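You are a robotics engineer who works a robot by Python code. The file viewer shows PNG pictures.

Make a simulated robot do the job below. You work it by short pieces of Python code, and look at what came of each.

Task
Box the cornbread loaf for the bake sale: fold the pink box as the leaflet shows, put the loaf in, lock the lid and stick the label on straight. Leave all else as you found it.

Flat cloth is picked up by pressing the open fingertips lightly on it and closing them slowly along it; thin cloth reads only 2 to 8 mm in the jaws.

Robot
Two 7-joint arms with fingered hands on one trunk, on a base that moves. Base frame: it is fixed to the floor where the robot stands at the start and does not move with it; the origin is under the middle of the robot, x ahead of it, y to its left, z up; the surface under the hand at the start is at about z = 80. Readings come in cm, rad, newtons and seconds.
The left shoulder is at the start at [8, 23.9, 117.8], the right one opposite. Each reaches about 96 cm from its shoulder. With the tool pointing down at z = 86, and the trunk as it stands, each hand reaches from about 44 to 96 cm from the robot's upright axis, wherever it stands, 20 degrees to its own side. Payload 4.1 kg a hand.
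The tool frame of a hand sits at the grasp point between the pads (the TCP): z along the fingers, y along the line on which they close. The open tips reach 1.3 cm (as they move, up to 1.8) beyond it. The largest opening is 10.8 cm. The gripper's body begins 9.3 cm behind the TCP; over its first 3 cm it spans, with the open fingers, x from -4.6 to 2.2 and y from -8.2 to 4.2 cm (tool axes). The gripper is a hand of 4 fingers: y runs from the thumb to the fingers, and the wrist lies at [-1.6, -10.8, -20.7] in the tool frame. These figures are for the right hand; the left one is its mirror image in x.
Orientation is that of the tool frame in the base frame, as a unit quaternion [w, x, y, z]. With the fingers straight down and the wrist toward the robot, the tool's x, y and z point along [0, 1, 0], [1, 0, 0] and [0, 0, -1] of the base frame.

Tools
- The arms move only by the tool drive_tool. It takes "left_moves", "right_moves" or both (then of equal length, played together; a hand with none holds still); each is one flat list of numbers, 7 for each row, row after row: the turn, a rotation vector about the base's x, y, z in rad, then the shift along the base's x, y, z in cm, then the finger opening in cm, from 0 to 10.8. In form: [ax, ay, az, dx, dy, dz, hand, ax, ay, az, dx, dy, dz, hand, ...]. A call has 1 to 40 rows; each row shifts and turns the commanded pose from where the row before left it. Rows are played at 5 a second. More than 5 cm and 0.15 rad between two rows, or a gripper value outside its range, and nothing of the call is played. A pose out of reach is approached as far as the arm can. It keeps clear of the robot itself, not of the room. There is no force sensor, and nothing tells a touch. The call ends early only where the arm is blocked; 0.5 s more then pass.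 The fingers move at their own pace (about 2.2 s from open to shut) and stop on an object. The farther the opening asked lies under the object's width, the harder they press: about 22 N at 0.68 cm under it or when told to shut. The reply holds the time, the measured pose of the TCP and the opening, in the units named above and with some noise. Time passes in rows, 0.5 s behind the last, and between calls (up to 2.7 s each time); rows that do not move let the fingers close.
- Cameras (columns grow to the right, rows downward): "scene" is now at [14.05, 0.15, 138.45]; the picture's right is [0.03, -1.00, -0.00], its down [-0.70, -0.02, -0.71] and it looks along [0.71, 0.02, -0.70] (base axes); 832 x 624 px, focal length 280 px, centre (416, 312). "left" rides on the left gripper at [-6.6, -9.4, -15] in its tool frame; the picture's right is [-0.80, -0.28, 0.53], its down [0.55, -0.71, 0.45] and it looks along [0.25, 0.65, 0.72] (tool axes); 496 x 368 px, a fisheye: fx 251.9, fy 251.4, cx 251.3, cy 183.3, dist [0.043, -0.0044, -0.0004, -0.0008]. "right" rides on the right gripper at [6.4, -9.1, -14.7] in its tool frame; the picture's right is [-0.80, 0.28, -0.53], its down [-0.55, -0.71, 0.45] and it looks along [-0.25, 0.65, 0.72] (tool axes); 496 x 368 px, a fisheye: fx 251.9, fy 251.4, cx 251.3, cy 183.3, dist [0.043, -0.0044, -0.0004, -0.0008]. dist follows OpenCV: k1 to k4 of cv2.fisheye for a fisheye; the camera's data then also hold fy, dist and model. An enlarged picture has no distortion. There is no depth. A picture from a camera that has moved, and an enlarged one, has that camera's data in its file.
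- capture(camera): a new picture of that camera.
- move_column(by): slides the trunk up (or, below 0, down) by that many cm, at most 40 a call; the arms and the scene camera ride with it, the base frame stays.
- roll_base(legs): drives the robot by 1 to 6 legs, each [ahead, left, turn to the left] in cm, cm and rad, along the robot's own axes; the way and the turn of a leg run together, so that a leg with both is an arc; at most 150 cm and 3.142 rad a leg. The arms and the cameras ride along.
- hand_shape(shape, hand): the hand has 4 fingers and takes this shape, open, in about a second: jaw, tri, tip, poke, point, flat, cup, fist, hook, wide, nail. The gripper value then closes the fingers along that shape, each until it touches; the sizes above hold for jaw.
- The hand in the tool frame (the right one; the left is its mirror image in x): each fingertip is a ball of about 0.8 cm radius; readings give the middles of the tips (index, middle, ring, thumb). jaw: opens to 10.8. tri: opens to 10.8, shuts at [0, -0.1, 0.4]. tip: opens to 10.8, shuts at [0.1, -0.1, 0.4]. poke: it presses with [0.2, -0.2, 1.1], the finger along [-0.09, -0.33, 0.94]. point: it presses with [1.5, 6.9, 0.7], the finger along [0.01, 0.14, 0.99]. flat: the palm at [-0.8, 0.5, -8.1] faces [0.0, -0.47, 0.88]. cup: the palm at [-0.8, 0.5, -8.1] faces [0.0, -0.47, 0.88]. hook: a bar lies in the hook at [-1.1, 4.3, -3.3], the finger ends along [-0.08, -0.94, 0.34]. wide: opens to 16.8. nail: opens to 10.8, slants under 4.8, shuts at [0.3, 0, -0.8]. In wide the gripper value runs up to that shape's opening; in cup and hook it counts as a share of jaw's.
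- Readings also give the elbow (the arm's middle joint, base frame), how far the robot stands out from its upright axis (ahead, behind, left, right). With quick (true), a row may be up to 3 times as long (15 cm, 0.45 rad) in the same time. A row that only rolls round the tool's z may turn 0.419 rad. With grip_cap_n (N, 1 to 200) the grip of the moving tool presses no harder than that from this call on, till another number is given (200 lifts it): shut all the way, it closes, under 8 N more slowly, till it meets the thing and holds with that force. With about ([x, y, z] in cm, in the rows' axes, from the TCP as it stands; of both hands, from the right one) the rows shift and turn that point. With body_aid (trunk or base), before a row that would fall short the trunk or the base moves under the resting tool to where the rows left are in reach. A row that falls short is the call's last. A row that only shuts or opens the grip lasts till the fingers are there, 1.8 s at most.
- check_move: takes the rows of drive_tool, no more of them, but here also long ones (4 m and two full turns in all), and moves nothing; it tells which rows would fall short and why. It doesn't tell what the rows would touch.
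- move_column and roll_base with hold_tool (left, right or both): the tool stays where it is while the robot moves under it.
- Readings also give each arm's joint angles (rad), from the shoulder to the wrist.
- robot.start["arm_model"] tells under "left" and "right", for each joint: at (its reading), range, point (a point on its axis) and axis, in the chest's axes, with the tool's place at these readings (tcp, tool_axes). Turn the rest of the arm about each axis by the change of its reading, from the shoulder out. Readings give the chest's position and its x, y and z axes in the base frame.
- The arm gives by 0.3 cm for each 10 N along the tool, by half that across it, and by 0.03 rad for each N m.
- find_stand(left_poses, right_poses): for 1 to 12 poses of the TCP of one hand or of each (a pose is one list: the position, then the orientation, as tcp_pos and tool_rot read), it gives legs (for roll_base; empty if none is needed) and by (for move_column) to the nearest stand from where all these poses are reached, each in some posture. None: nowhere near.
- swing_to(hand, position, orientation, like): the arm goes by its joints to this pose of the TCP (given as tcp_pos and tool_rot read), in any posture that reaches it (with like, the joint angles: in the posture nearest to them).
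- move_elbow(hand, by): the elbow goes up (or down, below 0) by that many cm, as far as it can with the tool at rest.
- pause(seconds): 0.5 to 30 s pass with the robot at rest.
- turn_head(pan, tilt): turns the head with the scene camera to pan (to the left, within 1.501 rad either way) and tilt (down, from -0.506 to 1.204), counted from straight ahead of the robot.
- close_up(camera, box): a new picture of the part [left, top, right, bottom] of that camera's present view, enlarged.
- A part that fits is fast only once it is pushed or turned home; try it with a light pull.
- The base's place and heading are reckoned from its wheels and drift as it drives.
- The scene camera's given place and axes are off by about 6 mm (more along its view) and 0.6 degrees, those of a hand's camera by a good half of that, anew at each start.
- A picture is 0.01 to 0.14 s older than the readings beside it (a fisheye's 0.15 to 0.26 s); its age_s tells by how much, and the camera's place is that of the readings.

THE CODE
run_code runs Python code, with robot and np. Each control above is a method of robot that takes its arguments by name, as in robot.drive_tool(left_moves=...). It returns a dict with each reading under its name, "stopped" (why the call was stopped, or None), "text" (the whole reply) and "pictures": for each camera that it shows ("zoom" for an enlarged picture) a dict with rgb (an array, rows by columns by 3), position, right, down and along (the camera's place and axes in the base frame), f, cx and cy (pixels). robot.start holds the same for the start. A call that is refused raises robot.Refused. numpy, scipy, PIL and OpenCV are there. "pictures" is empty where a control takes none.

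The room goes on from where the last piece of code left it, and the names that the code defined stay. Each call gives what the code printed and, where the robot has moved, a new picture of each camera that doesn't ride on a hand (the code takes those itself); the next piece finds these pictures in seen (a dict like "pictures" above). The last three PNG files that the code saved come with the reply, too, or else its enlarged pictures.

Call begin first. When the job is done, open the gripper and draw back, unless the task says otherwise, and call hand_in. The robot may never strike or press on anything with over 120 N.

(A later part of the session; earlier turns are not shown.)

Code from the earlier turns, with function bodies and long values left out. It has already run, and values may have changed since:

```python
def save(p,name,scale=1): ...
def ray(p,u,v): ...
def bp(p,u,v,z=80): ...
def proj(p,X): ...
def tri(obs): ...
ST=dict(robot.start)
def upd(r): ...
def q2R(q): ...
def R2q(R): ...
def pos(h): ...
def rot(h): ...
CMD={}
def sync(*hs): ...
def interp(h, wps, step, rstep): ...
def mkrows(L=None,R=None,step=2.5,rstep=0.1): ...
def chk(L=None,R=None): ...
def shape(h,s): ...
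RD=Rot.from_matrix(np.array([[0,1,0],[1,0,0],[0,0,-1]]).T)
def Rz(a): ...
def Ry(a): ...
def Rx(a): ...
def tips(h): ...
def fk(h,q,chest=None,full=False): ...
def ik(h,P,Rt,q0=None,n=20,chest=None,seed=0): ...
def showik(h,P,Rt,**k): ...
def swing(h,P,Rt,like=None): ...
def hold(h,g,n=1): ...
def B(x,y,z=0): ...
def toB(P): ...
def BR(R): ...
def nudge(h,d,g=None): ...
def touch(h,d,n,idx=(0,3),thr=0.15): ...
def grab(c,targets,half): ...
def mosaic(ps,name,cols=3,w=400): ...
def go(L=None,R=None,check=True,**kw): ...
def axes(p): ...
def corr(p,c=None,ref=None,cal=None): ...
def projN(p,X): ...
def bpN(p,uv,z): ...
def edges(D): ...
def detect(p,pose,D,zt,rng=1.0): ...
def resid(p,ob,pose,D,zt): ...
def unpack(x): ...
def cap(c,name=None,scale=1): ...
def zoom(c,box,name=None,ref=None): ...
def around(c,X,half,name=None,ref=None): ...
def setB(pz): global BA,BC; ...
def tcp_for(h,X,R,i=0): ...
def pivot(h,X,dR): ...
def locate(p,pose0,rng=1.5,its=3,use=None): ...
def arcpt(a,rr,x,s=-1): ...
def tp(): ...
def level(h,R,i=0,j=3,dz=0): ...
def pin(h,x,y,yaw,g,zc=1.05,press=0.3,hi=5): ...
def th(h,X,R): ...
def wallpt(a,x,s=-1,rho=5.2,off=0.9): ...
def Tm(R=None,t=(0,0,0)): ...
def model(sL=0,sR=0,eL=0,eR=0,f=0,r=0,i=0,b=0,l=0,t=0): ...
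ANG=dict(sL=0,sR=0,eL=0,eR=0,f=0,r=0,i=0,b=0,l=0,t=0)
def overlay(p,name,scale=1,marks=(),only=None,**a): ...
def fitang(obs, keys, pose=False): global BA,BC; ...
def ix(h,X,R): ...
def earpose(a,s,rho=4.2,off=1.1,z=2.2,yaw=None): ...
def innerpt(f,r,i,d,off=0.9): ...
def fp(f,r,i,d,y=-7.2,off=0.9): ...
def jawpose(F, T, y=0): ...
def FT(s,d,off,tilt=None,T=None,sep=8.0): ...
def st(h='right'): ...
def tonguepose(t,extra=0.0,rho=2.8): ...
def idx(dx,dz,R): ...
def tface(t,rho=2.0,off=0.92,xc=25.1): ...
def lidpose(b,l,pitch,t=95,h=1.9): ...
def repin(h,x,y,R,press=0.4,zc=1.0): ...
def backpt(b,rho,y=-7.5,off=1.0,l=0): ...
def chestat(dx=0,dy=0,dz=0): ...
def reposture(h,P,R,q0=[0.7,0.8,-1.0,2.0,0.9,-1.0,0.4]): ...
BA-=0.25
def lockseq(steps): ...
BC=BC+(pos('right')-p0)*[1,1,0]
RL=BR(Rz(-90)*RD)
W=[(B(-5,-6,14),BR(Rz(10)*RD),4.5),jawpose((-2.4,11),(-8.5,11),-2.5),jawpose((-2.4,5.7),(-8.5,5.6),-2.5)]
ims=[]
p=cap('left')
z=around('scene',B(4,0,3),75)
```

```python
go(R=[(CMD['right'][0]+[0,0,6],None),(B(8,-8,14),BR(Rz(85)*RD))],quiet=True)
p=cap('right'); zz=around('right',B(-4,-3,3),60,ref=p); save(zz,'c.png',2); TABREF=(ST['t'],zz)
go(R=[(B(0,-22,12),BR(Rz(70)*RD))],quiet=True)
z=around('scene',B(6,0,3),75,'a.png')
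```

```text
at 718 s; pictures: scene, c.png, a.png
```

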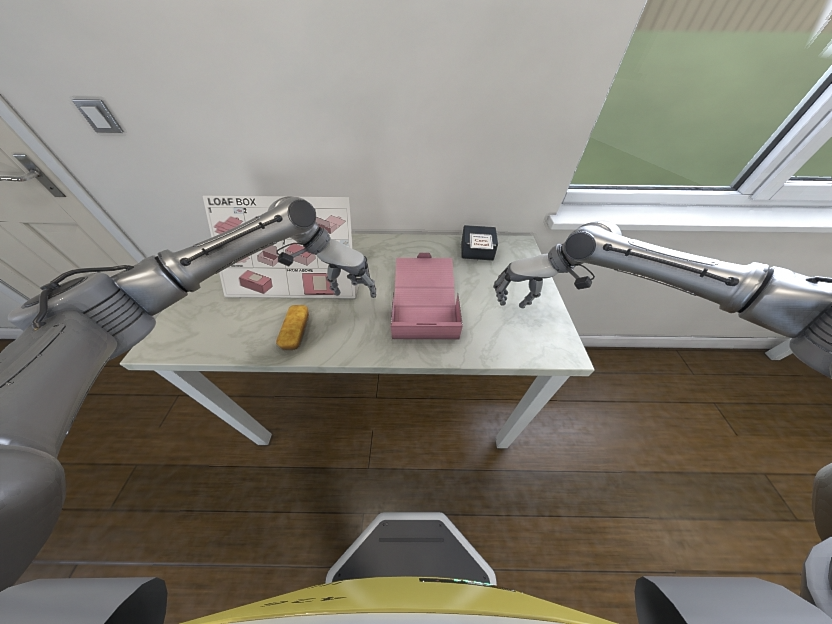

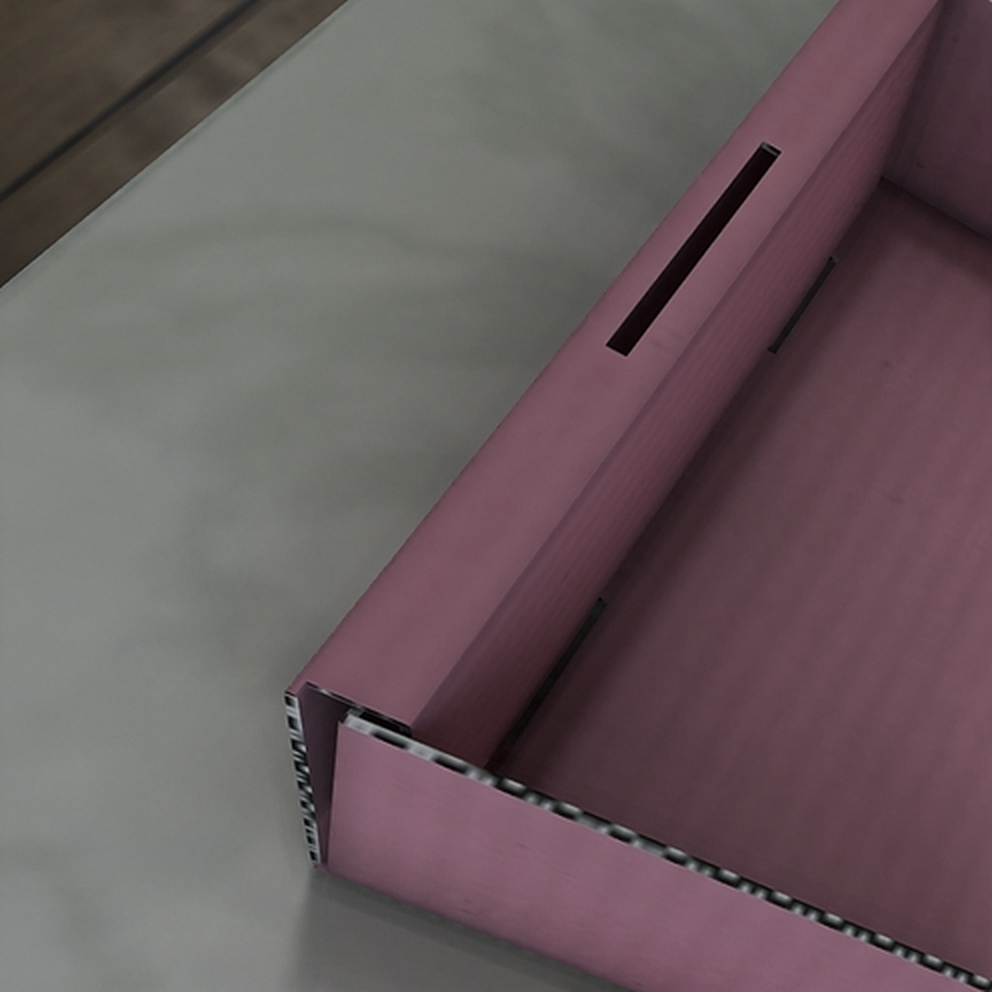

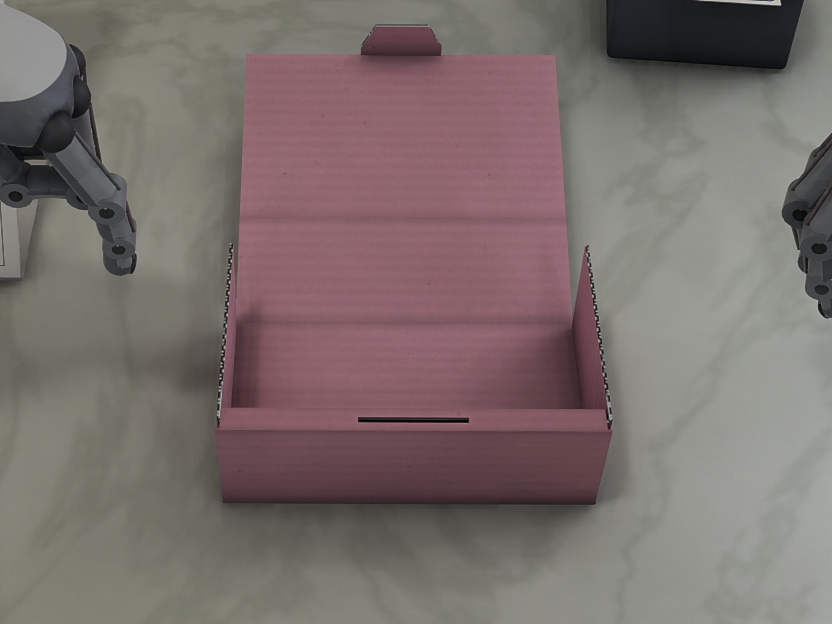

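```python
DIM=dict(hf=6.6,hb=6.93,ll=11.85)
def model(sL=0,sR=0,eL=0,eR=0,f=0,r=0,i=0,b=0,l=0,t=0):
    T0=Tm(Rz(BA),BC+[0,0,0.1]); out={}; hf,hb,ll=DIM['hf'],DIM['hb'],DIM['ll']
    def add(n,T,poly): out[n]=(T@np.array([[x,y,0,1] for x,y in poly]).T).T[:,:3]
    add('floor',T0,[(-6.1,-9.57),(-6.1,9.57),(6.1,9.57),(6.1,-9.57)])
    for s,a,e,n in ((1,sL,eL,'L'),(-1,sR,eR,'R')):
        T=T0@Tm(Rx(s*a),(0,s*9.57,0)); add('side'+n,T,[(-6,0),(-6,s*6.57),(6,s*6.57),(6,0)])
    T=T0@Tm(Ry(f),(-6.1,0,0)); add('front',T,[(0,-9.55),(-hf,-9.55),(-hf,9.55),(0,9.55)])
    T=T@Tm(Ry(r),(-hf,0,0)); add('rim',T,[(0,-9.35),(-1.24,-9.35),(-1.24,9.35),(0,9.35)]); add('rslot',T,[(-.35,-2.68),(-.65,-2.68),(-.65,2.68),(-.35,2.68)])
    T=T0@Tm(Ry(-b),(6.1,0,0)); add('back',T,[(0,-9.55),(hb,-9.55),(hb,9.55),(0,9.55)])
    T=T@Tm(Ry(-l),(hb,0,0)); add('lid',T,[(0,-9.55),(ll,-9.55),(ll,9.55),(0,9.55)])
    T=T@Tm(Ry(-t),(ll,0,0)); add('tongue',T,[(0,-2.62),(2.76,-1.72),(2.76,1.72),(0,2.62)])
    return out
ANG.update(f=87,r=95)
fitang([(z,'lid',2,247,54),(z,'lid',1,555,56),(z,'sideL',2,231,243),(z,'sideR',2,587,246),(z,'floor',3,573,324),(z,'front',2,216,430),(z,'front',1,612,431),(z,'front',3,223,500),(z,'front',0,595,502),(z,'rslot',3,358,422),(z,'rslot',0,469,422)],['f','b','sL','sR'],pose=True)
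go(L=[(B(4,0.6,13),BR(Rz(-88)*RD)),(B(4,0.6,4),BR(Ry(5)*Rz(-90)*RD))],quiet=True)
repin('left',3.9,0.6,BR(Ry(8)*Rz(-90)*RD),press=0.75)
W=[(B(-6,-8,14),BR(Rz(10)*RD),3.2),jawpose((-3.7,11),(-8.5,11),0.3),jawpose((-3.7,5.7),(-8.5,5.6),0.3)]
go(R=W); ims=[]
for dx in (1.0,0.3,0.3,0.3):
    nudge('right',Rz(BA).apply([dx,0,0])); st(); ims.append(around('left',B(-5.6,7,6),50))
mosaic(ims,'a.png',cols=2,w=450)
overlay(around('scene',B(-3,4,5),45),'b.png',f=90,r=92)
```

```text
{'f': 85.7, 'b': 15.2, 'sL': 90.8, 'sR': 90.0} [ 75.52 -40.11  80.  ] 3.12 res [-0. -0. -0.  0.  0. -0.  0. -1. -0.  2. -0. -2.  0. -1.  1. -0. -1. -0.
  0.  1.  0.  2.]
NOT MOVED: left hand would fall short: row 1 (row 1: the arm is stretched; short by 0.7 cm and 0.0 rad; the last pose is in reach with the trunk moved by -5.0 cm; with body_aid the robot looks for a place from which the rows are in reach)
left fingertips at the last pose, as now bent (base frame): [[79.2, -44.2, 80.4], [80.7, -38.8, 85.7], [82.4, -38.3, 86.3], [79.2, -34.6, 80.4]]
left pinned [ 3.59 -4.24  1.58] [4.15 5.36 1.52]
right at [ 69.29 -40.19  85.97] err [-0.11 -0.05 -0.01] rot err 0.006 open 2.97 elbow [46.96, -74.46, 105.03]
[array([-2.71,  1.18,  5.57]), array([-7.47,  0.08,  5.35])] err [ 0.05  0.04 -0.17] 2.97
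[array([-2.44,  1.21,  5.56]), array([-7.2 ,  0.1 ,  5.35])] err [ 0.03  0.07 -0.18] 2.97
[array([-2.14,  1.26,  5.6 ]), array([-7.01,  0.24,  5.41])] err [ 0.02  0.12 -0.14] 2.97
[array([-1.95,  1.37,  5.7 ]), array([-6.81,  0.35,  5.51])] err [-0.09  0.23 -0.04] 2.97
at 731 s; pictures: scene, a.png, b.png
```

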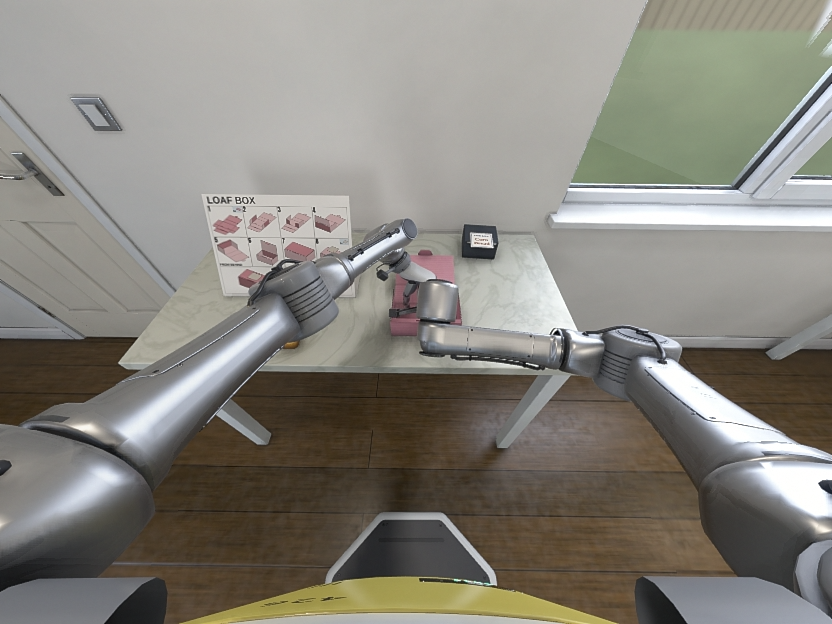

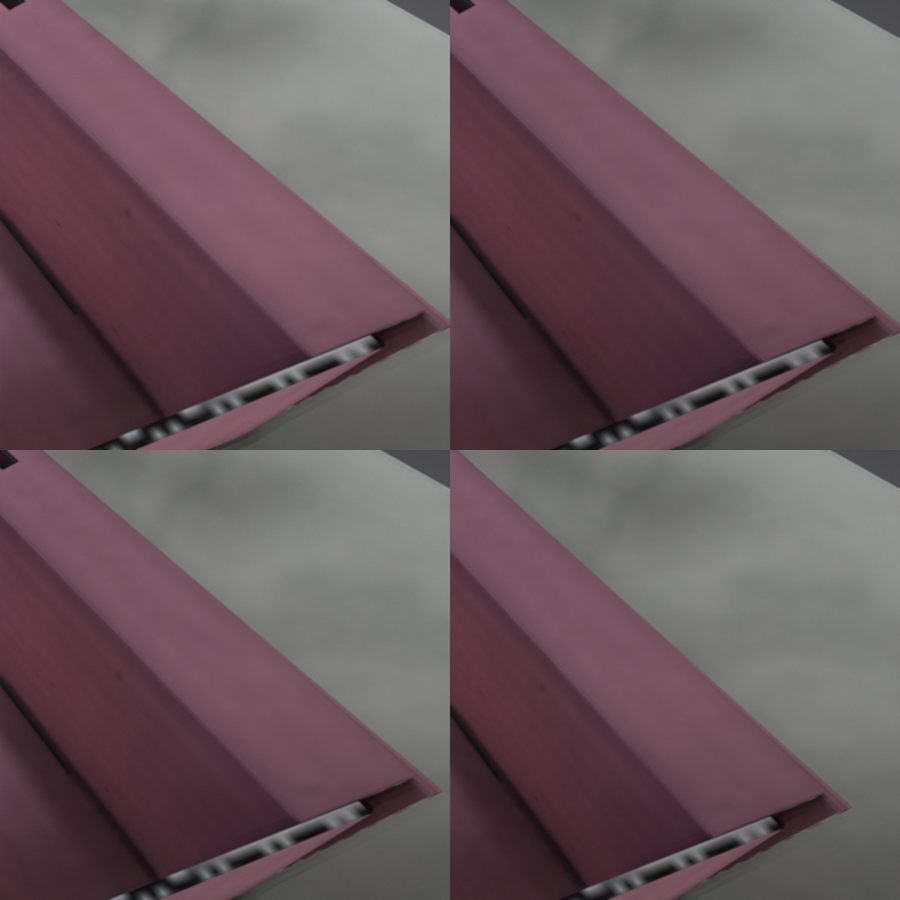

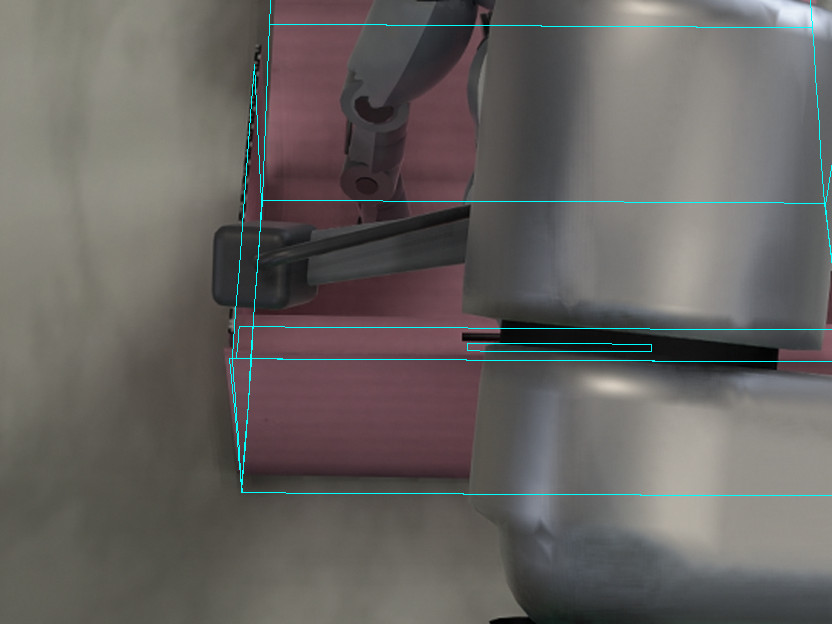

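```python
ps=cap('scene'); save(ps,'s.png')
pl=cap('left'); pr=cap('right'); mosaic([pl,pr],'a.png',cols=2,w=600)
z=around('scene',B(3,0,3),70,'z.png')
```

```text
at 731 s; pictures: s.png, a.png, z.png
```

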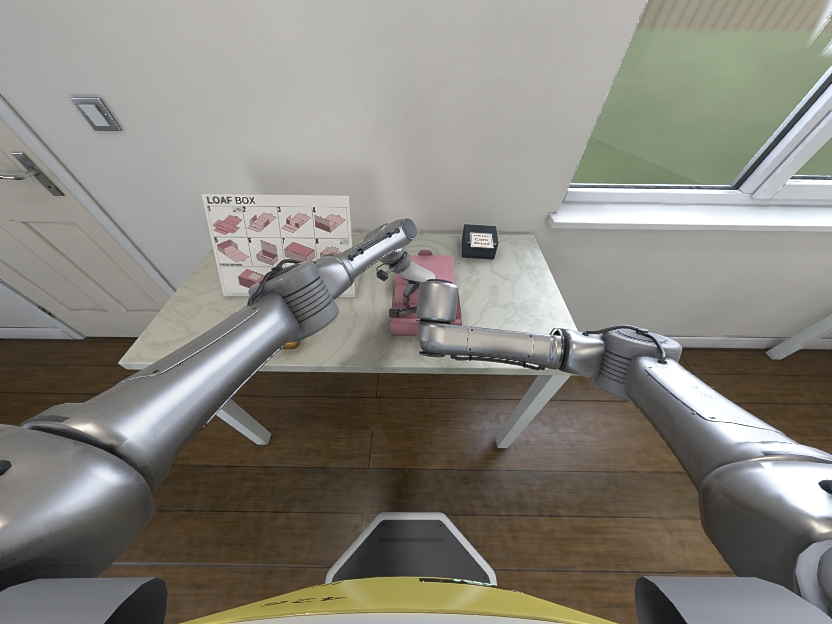

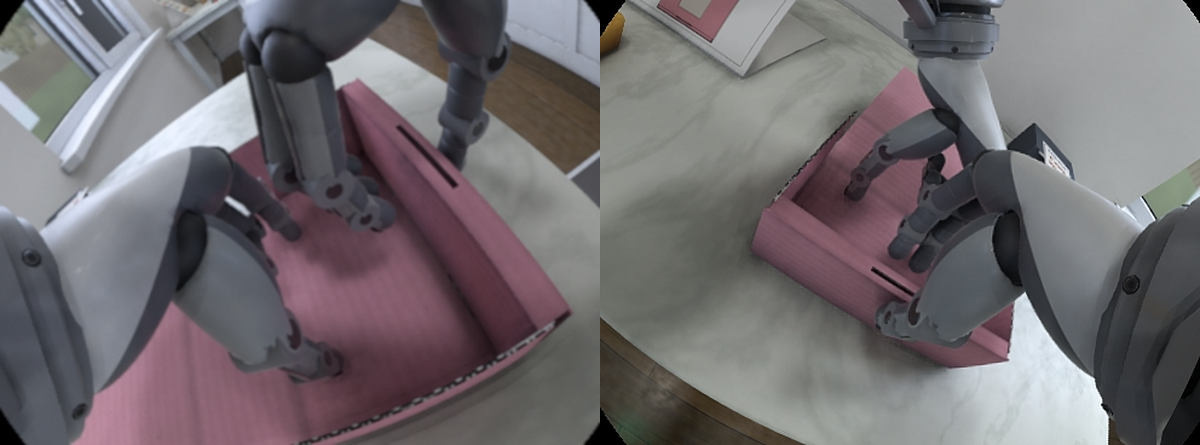

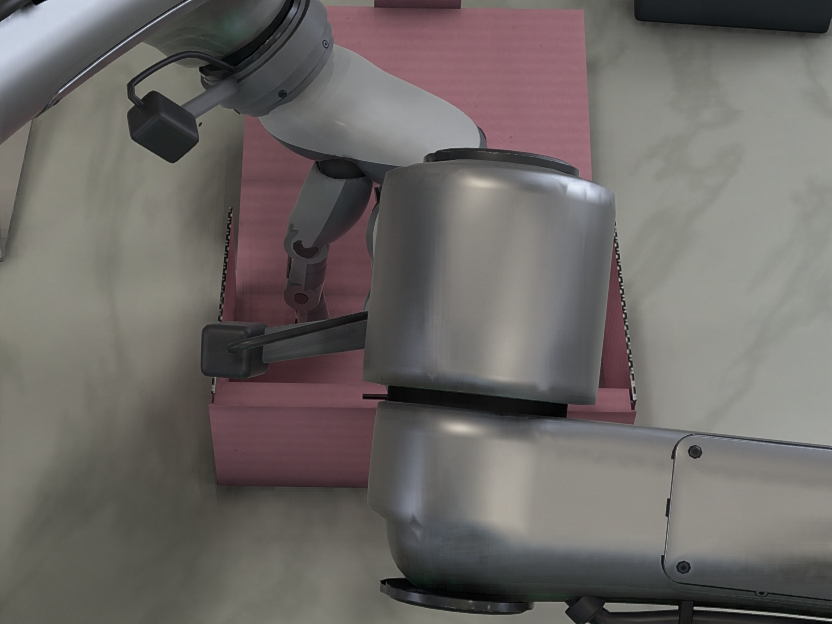

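```python
sync()
go(R=[(CMD['right'][0]+Rz(BA).apply([-0.7,0,0]),None),(CMD['right'][0]+Rz(BA).apply([-0.7,0,9]),None)],step=2)
ims=[]
for k in range(4):
    ims.append(around('left',B(-4.3,5,0.6),32)); print(ST['t'])
    if k<3: upd(robot.pause(seconds=30))
mosaic(ims,'a.png',cols=2,w=500)
pl=cap('left'); save(pl,'l.png')
```

```text
right at [ 70.5  -39.94  94.75] err [-0.   -0.09 -0.19] rot err 0.002 open 2.97 elbow [49.87, -74.66, 109.26]
732.2
762.2
792.2
822.2
at 822 s; pictures: scene, a.png, l.png
```

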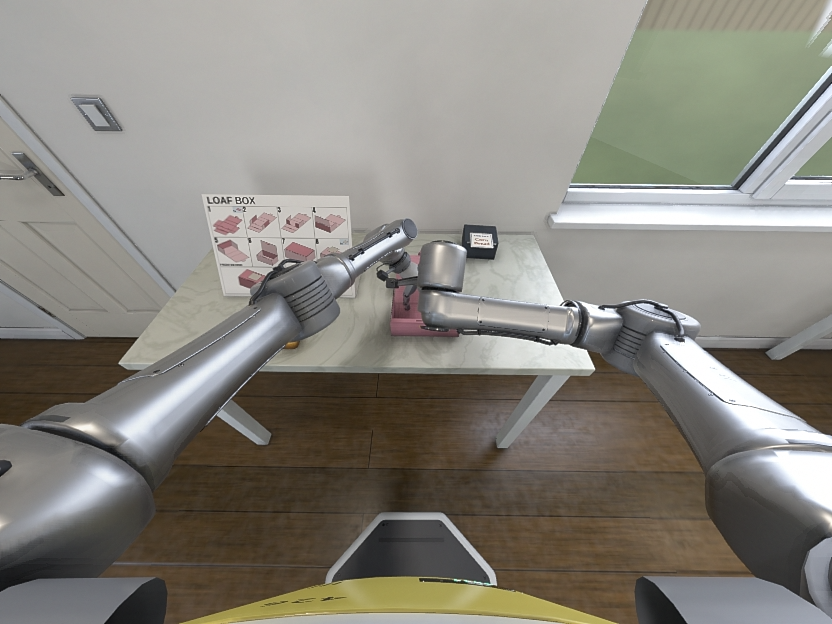

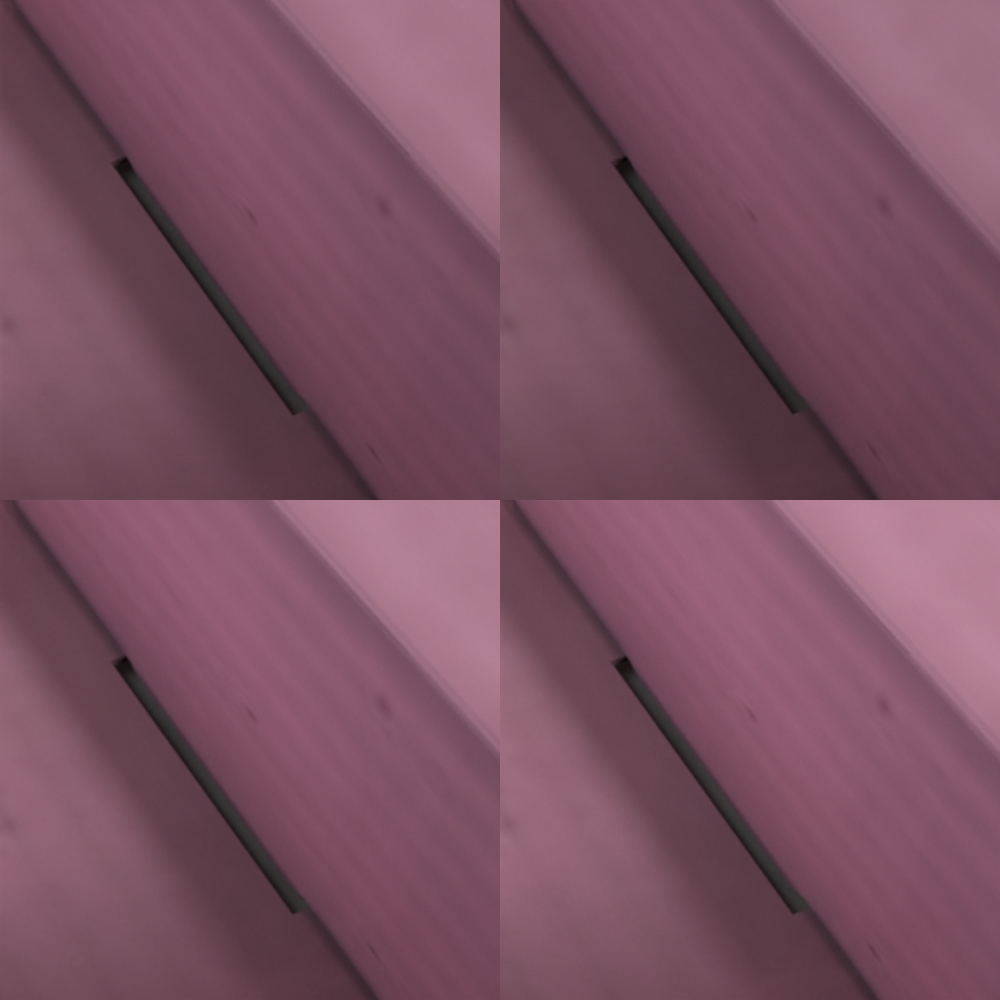

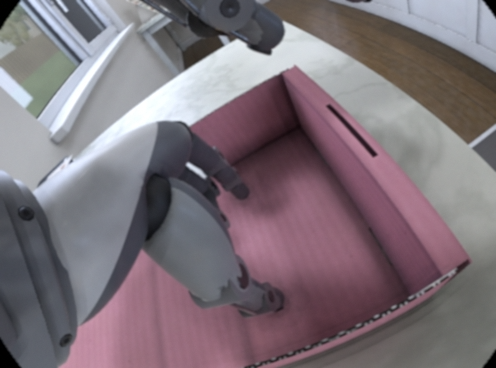

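```python
BC=BC+[0.6,0,0]
RB=BR(Rz(92)*Ry(-28)*RD); PT=np.array([1.5,6.85,-0.1])
RL=BR(Ry(-14)*Rz(-85)*RD)
for dx,dz in((14,-8),(18,-8),(20,-4)):
    print('dx',dx,'dz',dz)
    ch=chestat(dx,0,dz)
    for X in (B(22,-8,1.7),B(14,-8,6),B(7.2,-7.5,5.9)):
        showik('right',X-RB.apply(PT),RB,chest=ch); print()
    showik('left',B(0.5,0.3,1.3),RL,chest=ch)
```

```text
dx 14 dz -8
   none

   [ 1.03  0.71 -1.37  0.69 -0.34  1.27  1.19] margin 0.66 elbow [ 64.15 -78.32 105.03]
   [ 0.85  0.59 -0.44  1.02  1.93 -1.43 -1.38] margin 0.58 elbow [ 62.15 -77.2  100.12]
   [ 1.45  0.61 -2.23  0.65 -2.64 -1.32 -2.06] margin 0.23 elbow [ 69.31 -71.34 116.27]
   [1.43 0.07 2.4  1.   2.11 1.93 0.61] margin 0.08 elbow [ 68.82 -56.74 110.18]

   [ 0.88  0.88 -1.22  1.11 -0.49  1.08  1.3 ] margin 0.93 elbow [ 59.49 -85.28 104.4 ]
   [ 0.65  0.7  -0.43  1.42  1.93 -1.32 -1.21] margin 0.69 elbow [ 56.37 -82.62  96.68]
   [ 1.54  0.78 -2.23  1.11 -2.64 -1.08 -2.21] margin 0.22 elbow [ 67.82 -76.5  121.33]
   [1.59 0.01 2.57 1.43 1.9  1.95 0.31] margin 0.00 elbow [ 68.81 -52.35 115.28]

   [ 1.5   0.7  -2.02  1.95  0.35 -0.35  0.89] margin 0.55 elbow [ 64.94  -1.13 119.68]
   [ 0.69  0.46 -0.69  1.69 -2.14  1.19  2.49] margin 0.51 elbow [54.18 -2.17 92.81]
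   [ 0.66  0.46 -0.89  2.01  0.79 -1.22 -0.27] margin 0.50 elbow [52.95 -2.23 91.61]
   [ 0.9   0.64 -1.21  2.03  0.82 -0.94 -0.02] margin 0.49 elbow [ 57.74   2.14 100.26]
dx 18 dz -8
   none

   [ 0.94  0.82 -1.26  0.96 -0.45  1.15  1.26] margin 0.86 elbow [ 65.32 -82.91 104.57]
   [ 0.73  0.66 -0.44  1.28  1.94 -1.36 -1.27] margin 0.65 elbow [ 62.66 -80.75  97.86]
   [ 1.51  0.72 -2.24  0.95 -2.64 -1.17 -2.15] margin 0.22 elbow [ 72.53 -74.65 119.79]
   [1.54 0.04 2.53 1.28 1.95 1.94 0.41] margin 0.04 elbow [ 73.04 -53.98 113.9 ]

   [ 0.81  0.96 -1.19  1.3  -0.53  0.99  1.33] margin 1.02 elbow [ 60.95 -88.12 104.38]
   [ 0.54  0.72 -0.38  1.6   1.89 -1.3  -1.13] margin 0.71 elbow [ 56.97 -84.34  94.71]
   [ 1.56  0.87 -2.22  1.3  -2.65 -0.98 -2.27] margin 0.21 elbow [ 70.65 -78.97 122.93]
   [ 1.63 -0.04  2.57  1.61  1.88  2.    0.18] margin 0.00 elbow [ 72.16 -50.03 115.98]

   [ 1.71  0.61 -1.99  1.86 -2.35  0.28 -2.47] margin 0.51 elbow [ 70.27  -6.86 126.38]
   [ 0.59  0.43 -0.63  1.83 -2.22  1.28  2.52] margin 0.48 elbow [55.22 -2.54 89.99]
   [ 0.64  0.52 -0.97  2.13  0.73 -1.21 -0.16] margin 0.38 elbow [56.05 -0.26 91.86]
   [ 0.87  0.67 -1.25  2.14  0.72 -0.97  0.09] margin 0.37 elbow [60.76  3.26 99.87]
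dx 20 dz -4
   none

   [ 0.86  0.8  -1.23  0.98 -0.48  1.12  1.22] margin 0.88 elbow [ 65.92 -83.13 106.2 ]
   [ 0.66  0.64 -0.44  1.29  1.91 -1.33 -1.32] margin 0.67 elbow [ 62.83 -80.82  99.7 ]
   [ 1.45  0.71 -2.23  0.97 -2.63 -1.13 -2.22] margin 0.23 elbow [ 74.36 -74.95 121.42]
   [1.48 0.01 2.53 1.29 1.98 1.92 0.35] margin 0.04 elbow [ 74.47 -53.69 115.3 ]

   [ 0.73  0.93 -1.17  1.3  -0.55  0.97  1.28] margin 1.04 elbow [ 61.49 -88.1  105.98]
   [ 0.47  0.69 -0.38  1.61  1.85 -1.29 -1.19] margin 0.72 elbow [ 56.82 -83.98  96.57]
   [ 1.48  0.85 -2.21  1.3  -2.64 -0.95 -2.34] margin 0.22 elbow [ 72.68 -79.22 124.14]
   [ 1.55 -0.07  2.57  1.61  1.93  1.99  0.13] margin 0.00 elbow [ 73.65 -49.85 116.94]

   [ 0.48  0.4  -0.62  1.83 -2.29  1.25  2.46] margin 0.55 elbow [53.62 -3.04 91.23]
   [ 1.31  0.71 -1.94  2.06  0.24 -0.53  0.85] margin 0.46 elbow [ 69.36   1.03 117.  ]
   [ 1.55  0.61 -1.91  1.87 -2.44  0.38 -2.51] margin 0.42 elbow [ 72.32  -5.   124.67]
   [ 0.54  0.49 -0.99  2.12  0.64 -1.18 -0.21] margin 0.40 elbow [54.73 -0.69 93.02]
at 822 s; pictures: none, as the robot has not moved
```

```python
sync()
go(L=[(CMD['left'][0]+[-1,0,9],None)],step=2)
go(R=[(B(-5,-14,16),BR(Rz(15)*RD),3),(B(0,-24,14),BR(Rz(55)*Ry(-20)*RD),3)])
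print(ST['right_joint angles'])
r=upd(robot.roll_base(legs=[[17,0,0]],hold_tool='both')); print(r['stopped'],ST['robot x, y, heading'])
r=upd(robot.move_column(by=-7,hold_tool='both')); print(r['stopped'],ST['chest position'])
sync(); print(pos('left'),pos('right'),ST['left_joint angles'],ST['right_joint angles'],ST['left_elbow'],ST['right_elbow'])
```

```text
left at [ 77.91 -39.39  91.09] err [-0.19 -0.1   0.02] rot err 0.000 open 8.31 elbow [51.49, -11.47, 114.75]
right at [ 77.5  -64.08  94.16] err [ 0.07 -0.01  0.16] rot err 0.003 open 2.97 elbow [39.98, -93.71, 120.73]
[0.883, 1.216, -1.059, 1.71, 1.969, -0.466, -0.684]
None [24.13, -39.01, 0.056]
None [24.52, -38.99, 118.62]
[ 77.71 -39.64  91.12] [ 77.12 -64.17  94.18] [1.056, 0.634, -0.979, 1.93, 1.52, -1.161, -0.176] [0.869, 1.679, -1.234, 2.346, 1.59, -0.176, -0.201] [64.0, 1.38, 106.82] [44.67, -98.96, 124.91]
at 834 s; pictures: scene
```

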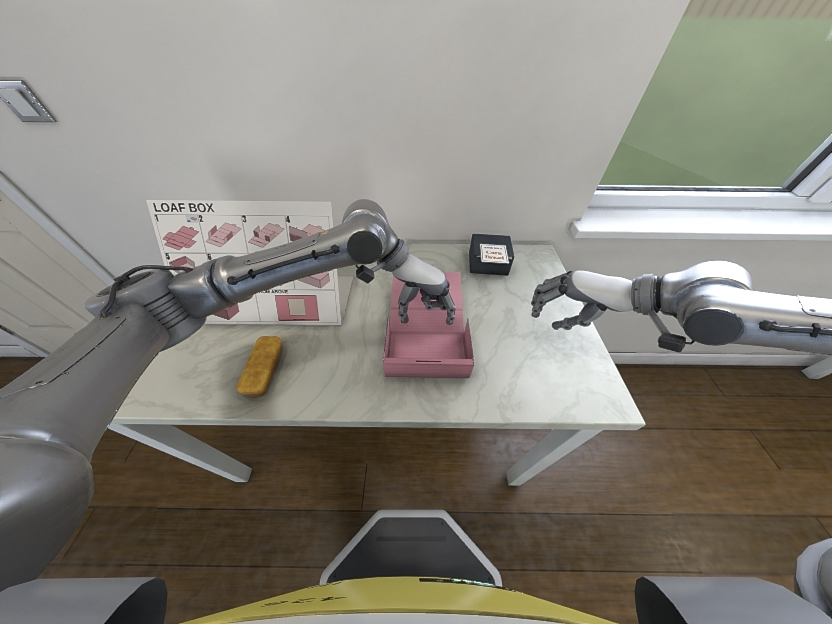

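```python
z1=around('scene',B(3,0,3),65,'z.png')
overlay(z1,'o.png')
z2=around('scene',np.array([70.2,-3,82]),50,'z2.png')
z3=around('scene',np.array([110,-59,88]),35,'z3.png')
```

```text
at 834 s; pictures: o.png, z2.png, z3.png
```

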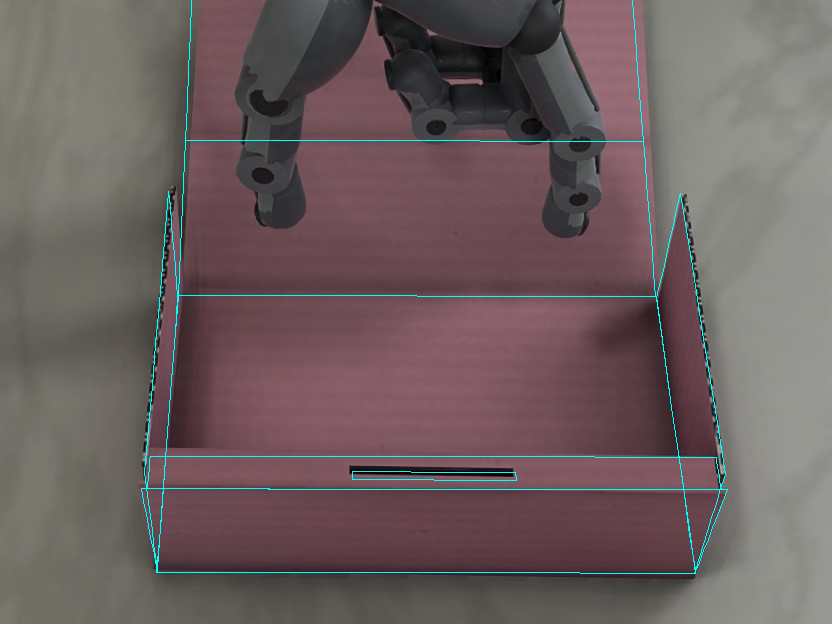

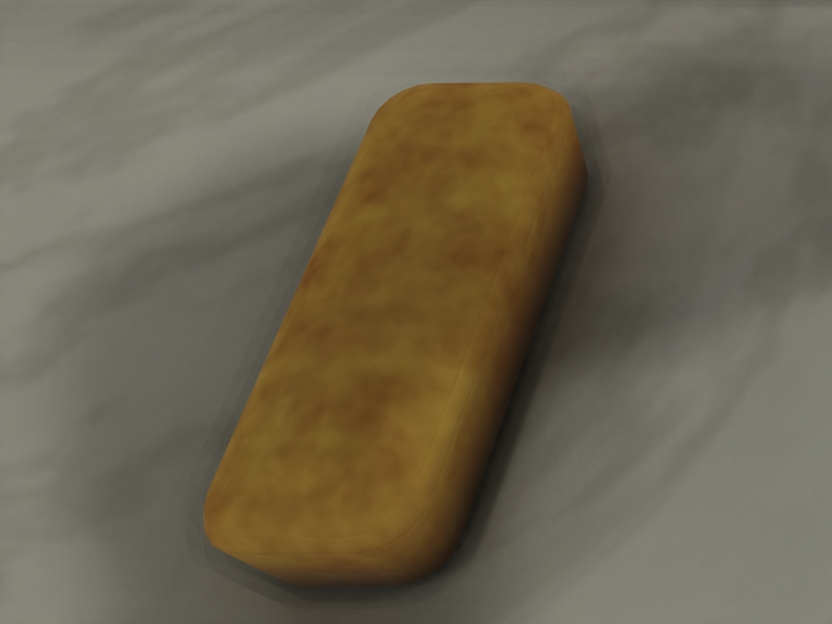

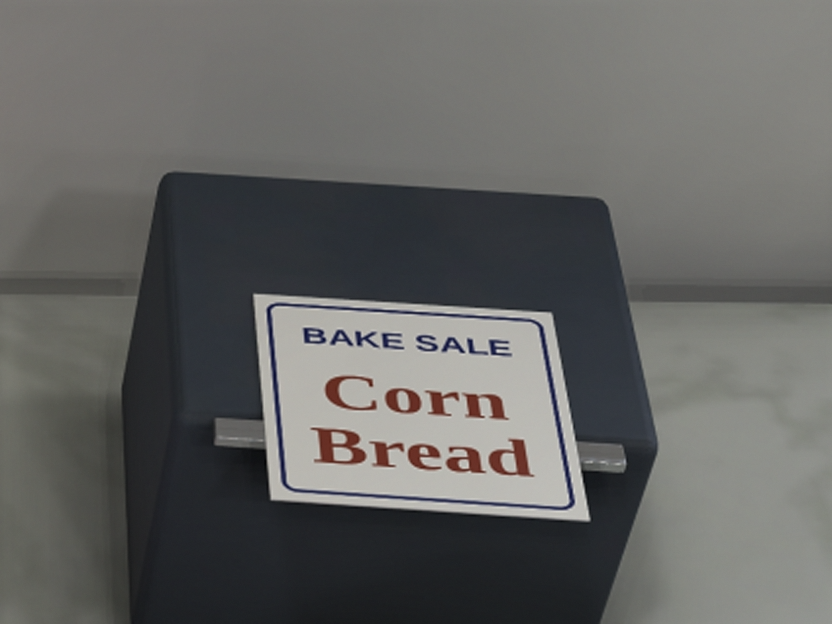

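```python
fitang([(z1,'front',3,156,571),(z1,'front',0,694,578),(z1,'front',2,139,483),(z1,'front',1,723,490),(z1,'sideL',2,173,186),(z1,'sideR',2,685,195),(z1,'floor',3,657,298),(z1,'rslot',3,349,474),(z1,'rslot',0,515,478)],['f','sL','sR'],pose=True)
Zloaf1,Zlab1=z2,z3
shape('right','point')
RL=BR(Ry(-14)*Rz(-85)*RD)
go(L=[(B(0.5,0.3,9),RL,8)])
repin('left',0.8,0.3,RL,press=0.4)
print(ST['left_joint angles'],ST['left_elbow'])
pl=cap('left'); pr=cap('right'); mosaic([pl,pr],'a.png',cols=2,w=600)
```

```text
{'f': 86.7, 'sL': 91.5, 'sR': 89.2} [ 76.13 -40.09  80.  ] 2.41 res [-1. -2. -1. -2.  0. -1.  2. -0. -0.  3. -0.  1.  1.  1.  1.  2. -2. -0.]
right point 0.0 [[1.51, 6.92, 0.03], [-1.1, -0.89, -5.73], [-2.66, -1.17, -6.24], [1.04, 3.64, -2.96]]
left at [ 76.58 -39.81  89.05] err [-0.04 -0.04  0.05] rot err 0.005 open 8.31 elbow [61.04, 3.19, 102.58]
left pinned [ 0.93 -4.43  1.  ] [0.74 5.27 1.23]
[0.812, 0.618, -1.173, 2.089, 0.749, -1.0, -0.026] [58.61, 2.76, 98.49]
at 840 s; pictures: scene, a.png
```

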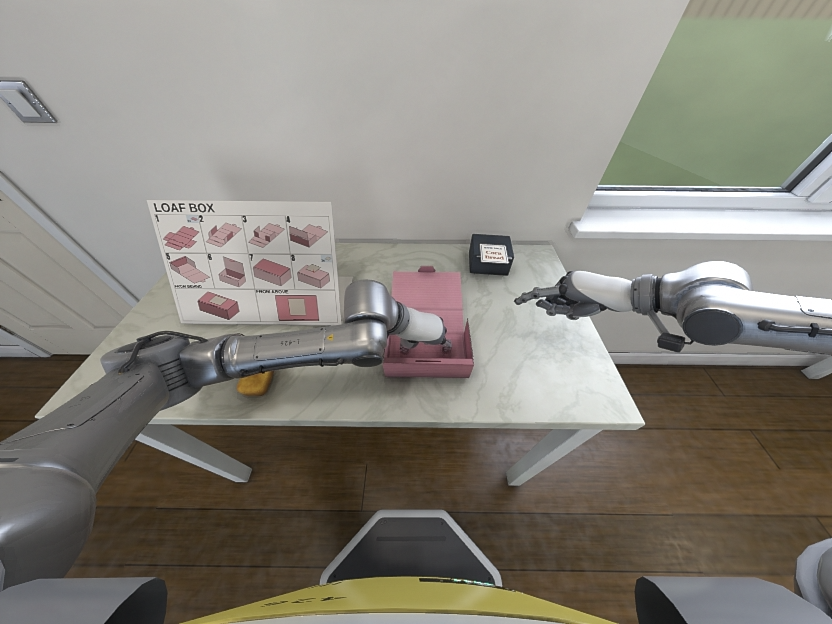

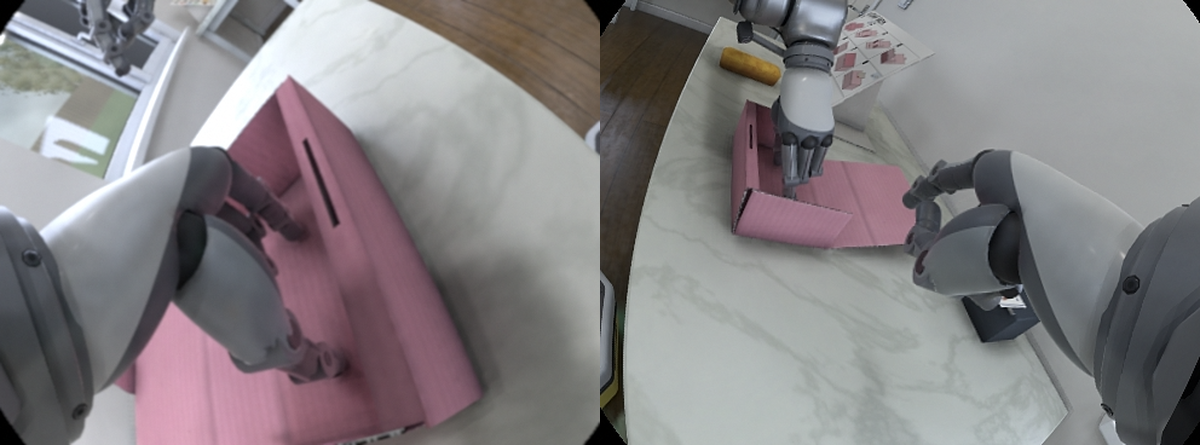

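```python
touch('left',[0,0,-0.2],4,thr=0.2)
RB0=BR(Rz(68)*Ry(-26)*RD)
W=[ix('right',B(20,-14,8),RB0),ix('right',B(20.5,-12.5,1.8),RB0)]
go(R=W)
st('right'); print(ST['right_joint angles'],ST['right_elbow'])
pr=cap('right'); overlay(pr,'o.png',scale=2,marks=[tips('right')[0]])
z=around('scene',B(18,-8,3),50,'z.png')
```

```text
cmd [0.45 0.25 0.9 ] lag 0.16 tips give [-0. -0.] tips [array([ 0.94, -4.47,  0.95]), array([0.72, 5.23, 1.2 ])]
cmd [0.45 0.25 0.7 ] lag 0.35 tips give [ 0.08 -0.12] tips [array([ 0.97, -4.22,  1.02]), array([0.65, 5.24, 1.08])]
right at [ 96.62 -57.96  79.01] err [ 0.18 -0.09  0.12] rot err 0.004 open 10.36 elbow [60.26, -85.26, 103.57]
[array([ 20.7 , -12.6 ,   1.91]), array([ 19.37, -16.66,   3.14])] err [ 0.18 -0.1   0.12] 10.36
[0.782, 0.871, -0.822, 1.267, 2.178, -0.796, -1.246] [60.26, -85.26, 103.57]
at 845 s; pictures: scene, o.png, z.png
```

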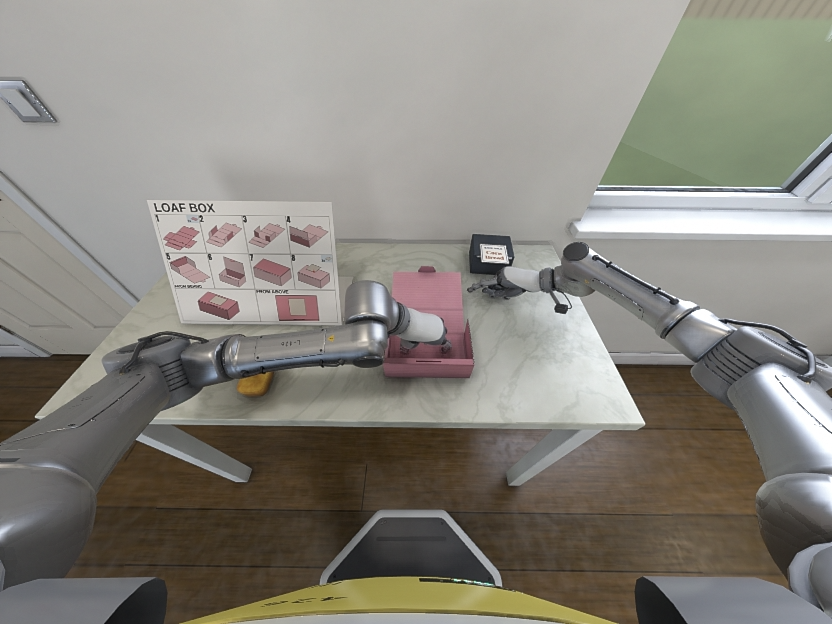

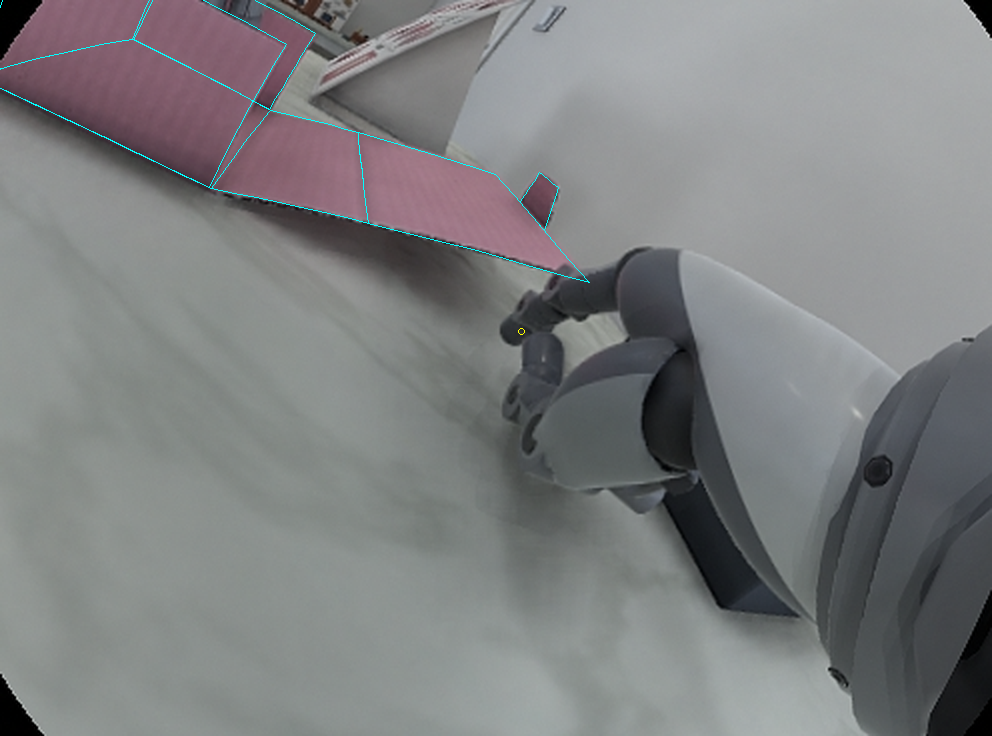

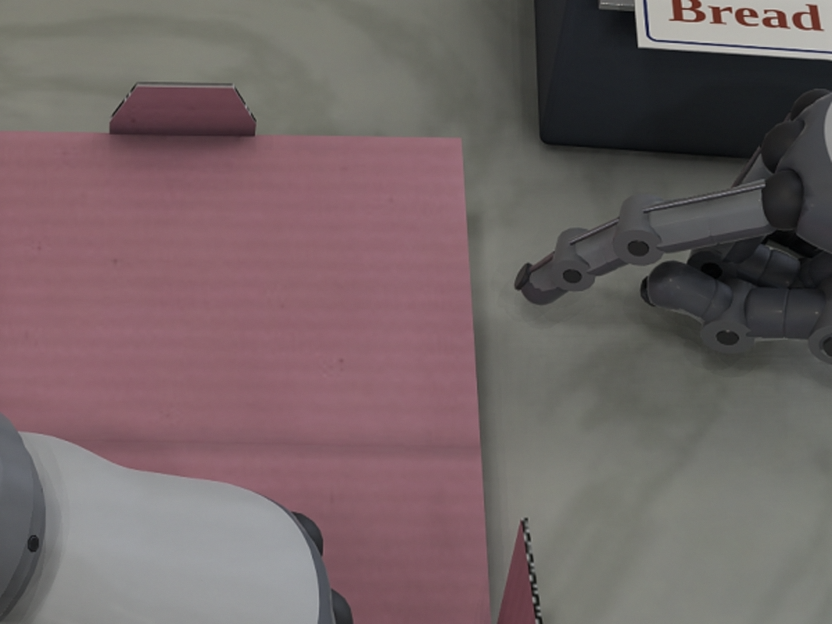

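```python
def RBy(yaw,t=26): return BR(Rz(yaw)*Ry(-t)*RD)
W=[ix('right',B(20.3,-8.4,1.8),RBy(68)),ix('right',backpt(22,13.5,-7.8,2.0),RBy(74)),ix('right',backpt(33,11,-7.4,1.8),RBy(84)),ix('right',backpt(45,8.0,-7.2,1.5),RBy(92)),ix('right',backpt(55,6.0,-7.2,1.2),RBy(98))]
go(R=W,step=1.5,rstep=0.08)
st('right'); st('left'); print(ST['right_joint angles'],ST['right_elbow'])
pr=cap('right'); overlay(pr,'o.png',scale=2,marks=[tips('right')[0]],b=58)
z=around('scene',B(8,-2,6),70,'z.png')
```

```text
right at [ 89.7  -52.68  81.53] err [ 0.18 -0.17  0.11] rot err 0.003 open 10.36 elbow [63.24, -82.0, 104.3]
[array([10.79, -7.38,  4.45]), array([ 11.67, -11.56,   5.66])] err [ 0.18 -0.17  0.11] 10.36
[array([ 0.95, -4.33,  0.93]), array([0.55, 5.16, 1.08])] err [-0.03  0.08  0.66] 8.4
[0.871, 0.789, -0.824, 1.223, 2.236, -1.239, -1.463] [63.24, -82.0, 104.3]
at 848 s; pictures: scene, o.png, z.png
```

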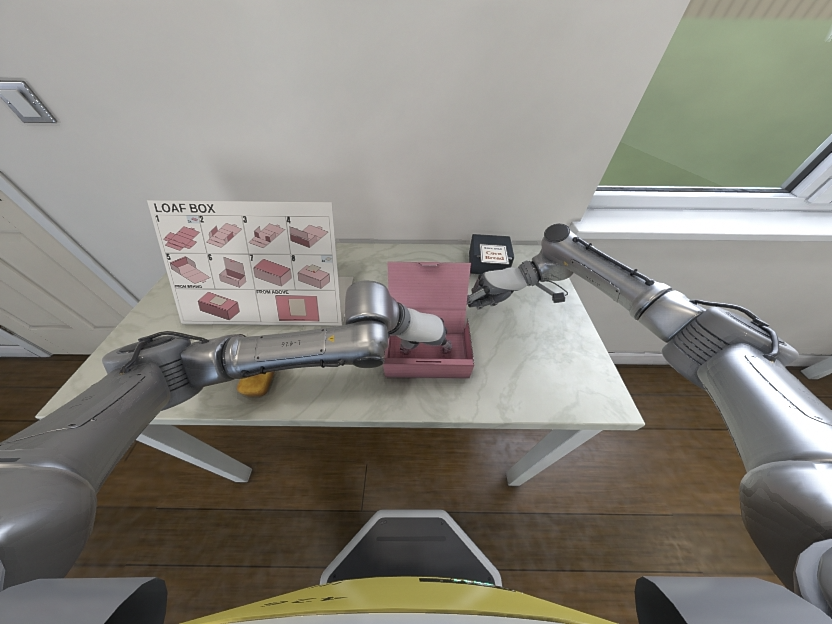

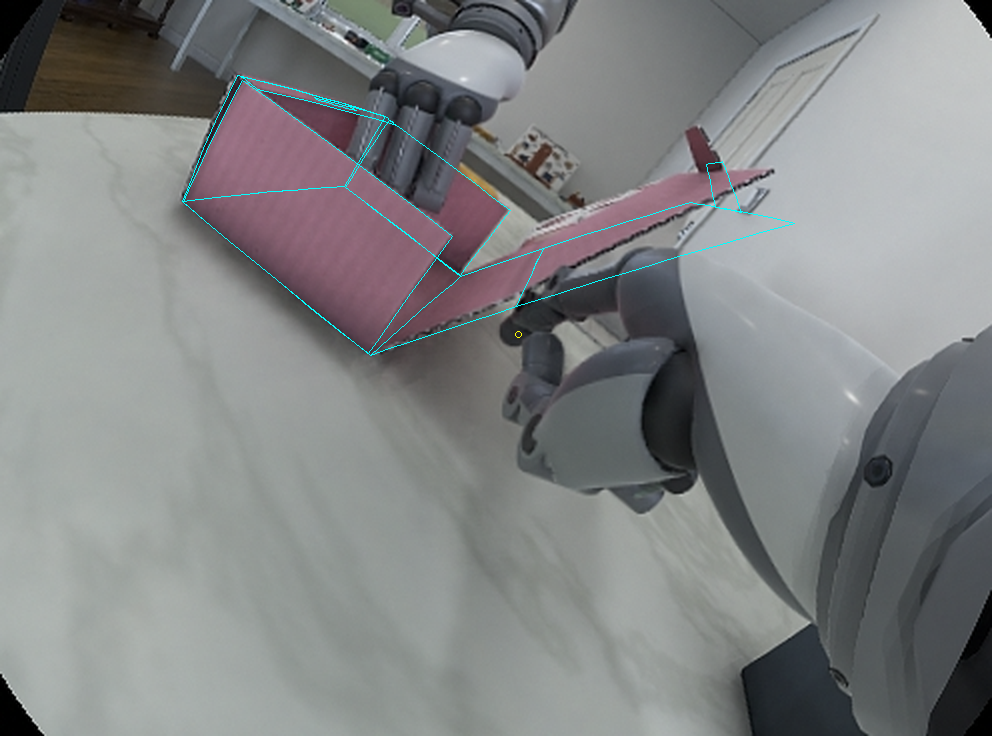

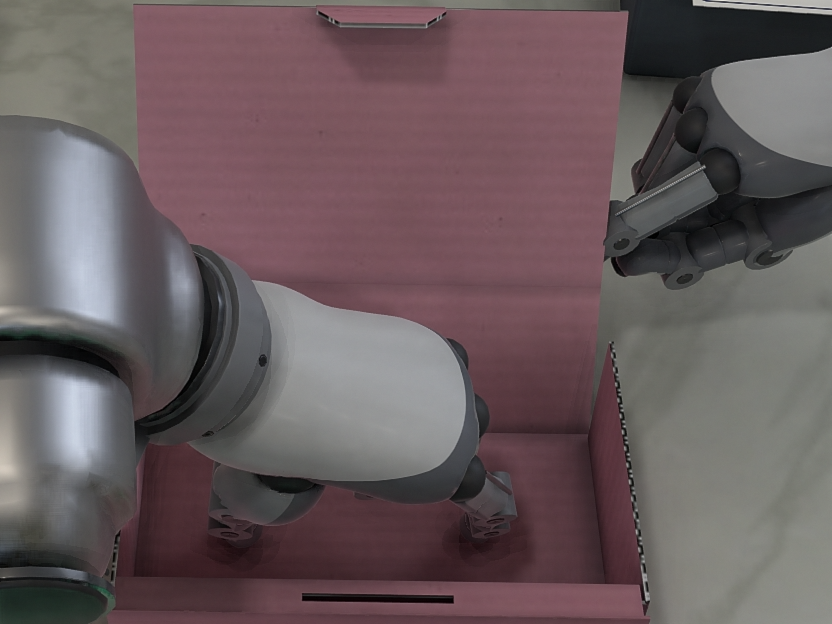

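```python
W=[ix('right',backpt(70,5.8,-7.2,1.05),RBy(100)),ix('right',backpt(80,5.8,-7.2,0.95),RBy(101)),ix('right',backpt(88,5.8,-7.2,0.85),RBy(102))]
go(R=W,step=0.8,rstep=0.08)
st('right'); st('left'); print(ST['right_joint angles'],ST['right_elbow'])
pr=cap('right'); overlay(pr,'o.png',scale=2,marks=[tips('right')[0]],b=90)
z=around('scene',B(6,-2,8),70,'z.png')
```

```text
right at [ 86.66 -52.57  82.98] err [ 0.12 -0.1   0.02] rot err 0.003 open 0.0 elbow [62.31, -83.94, 105.15]
[array([ 7.3 , -7.18,  5.99]), array([  8.55, -11.41,   7.12])] err [ 0.12 -0.11  0.02] 0.0
[array([ 1.14, -4.37,  1.14]), array([0.68, 5.21, 1.17])] err [0.09 0.14 0.73] 8.27
[0.862, 0.848, -0.846, 1.347, 2.267, -1.244, -1.442] [62.31, -83.94, 105.15]
at 850 s; pictures: scene, o.png, z.png
```

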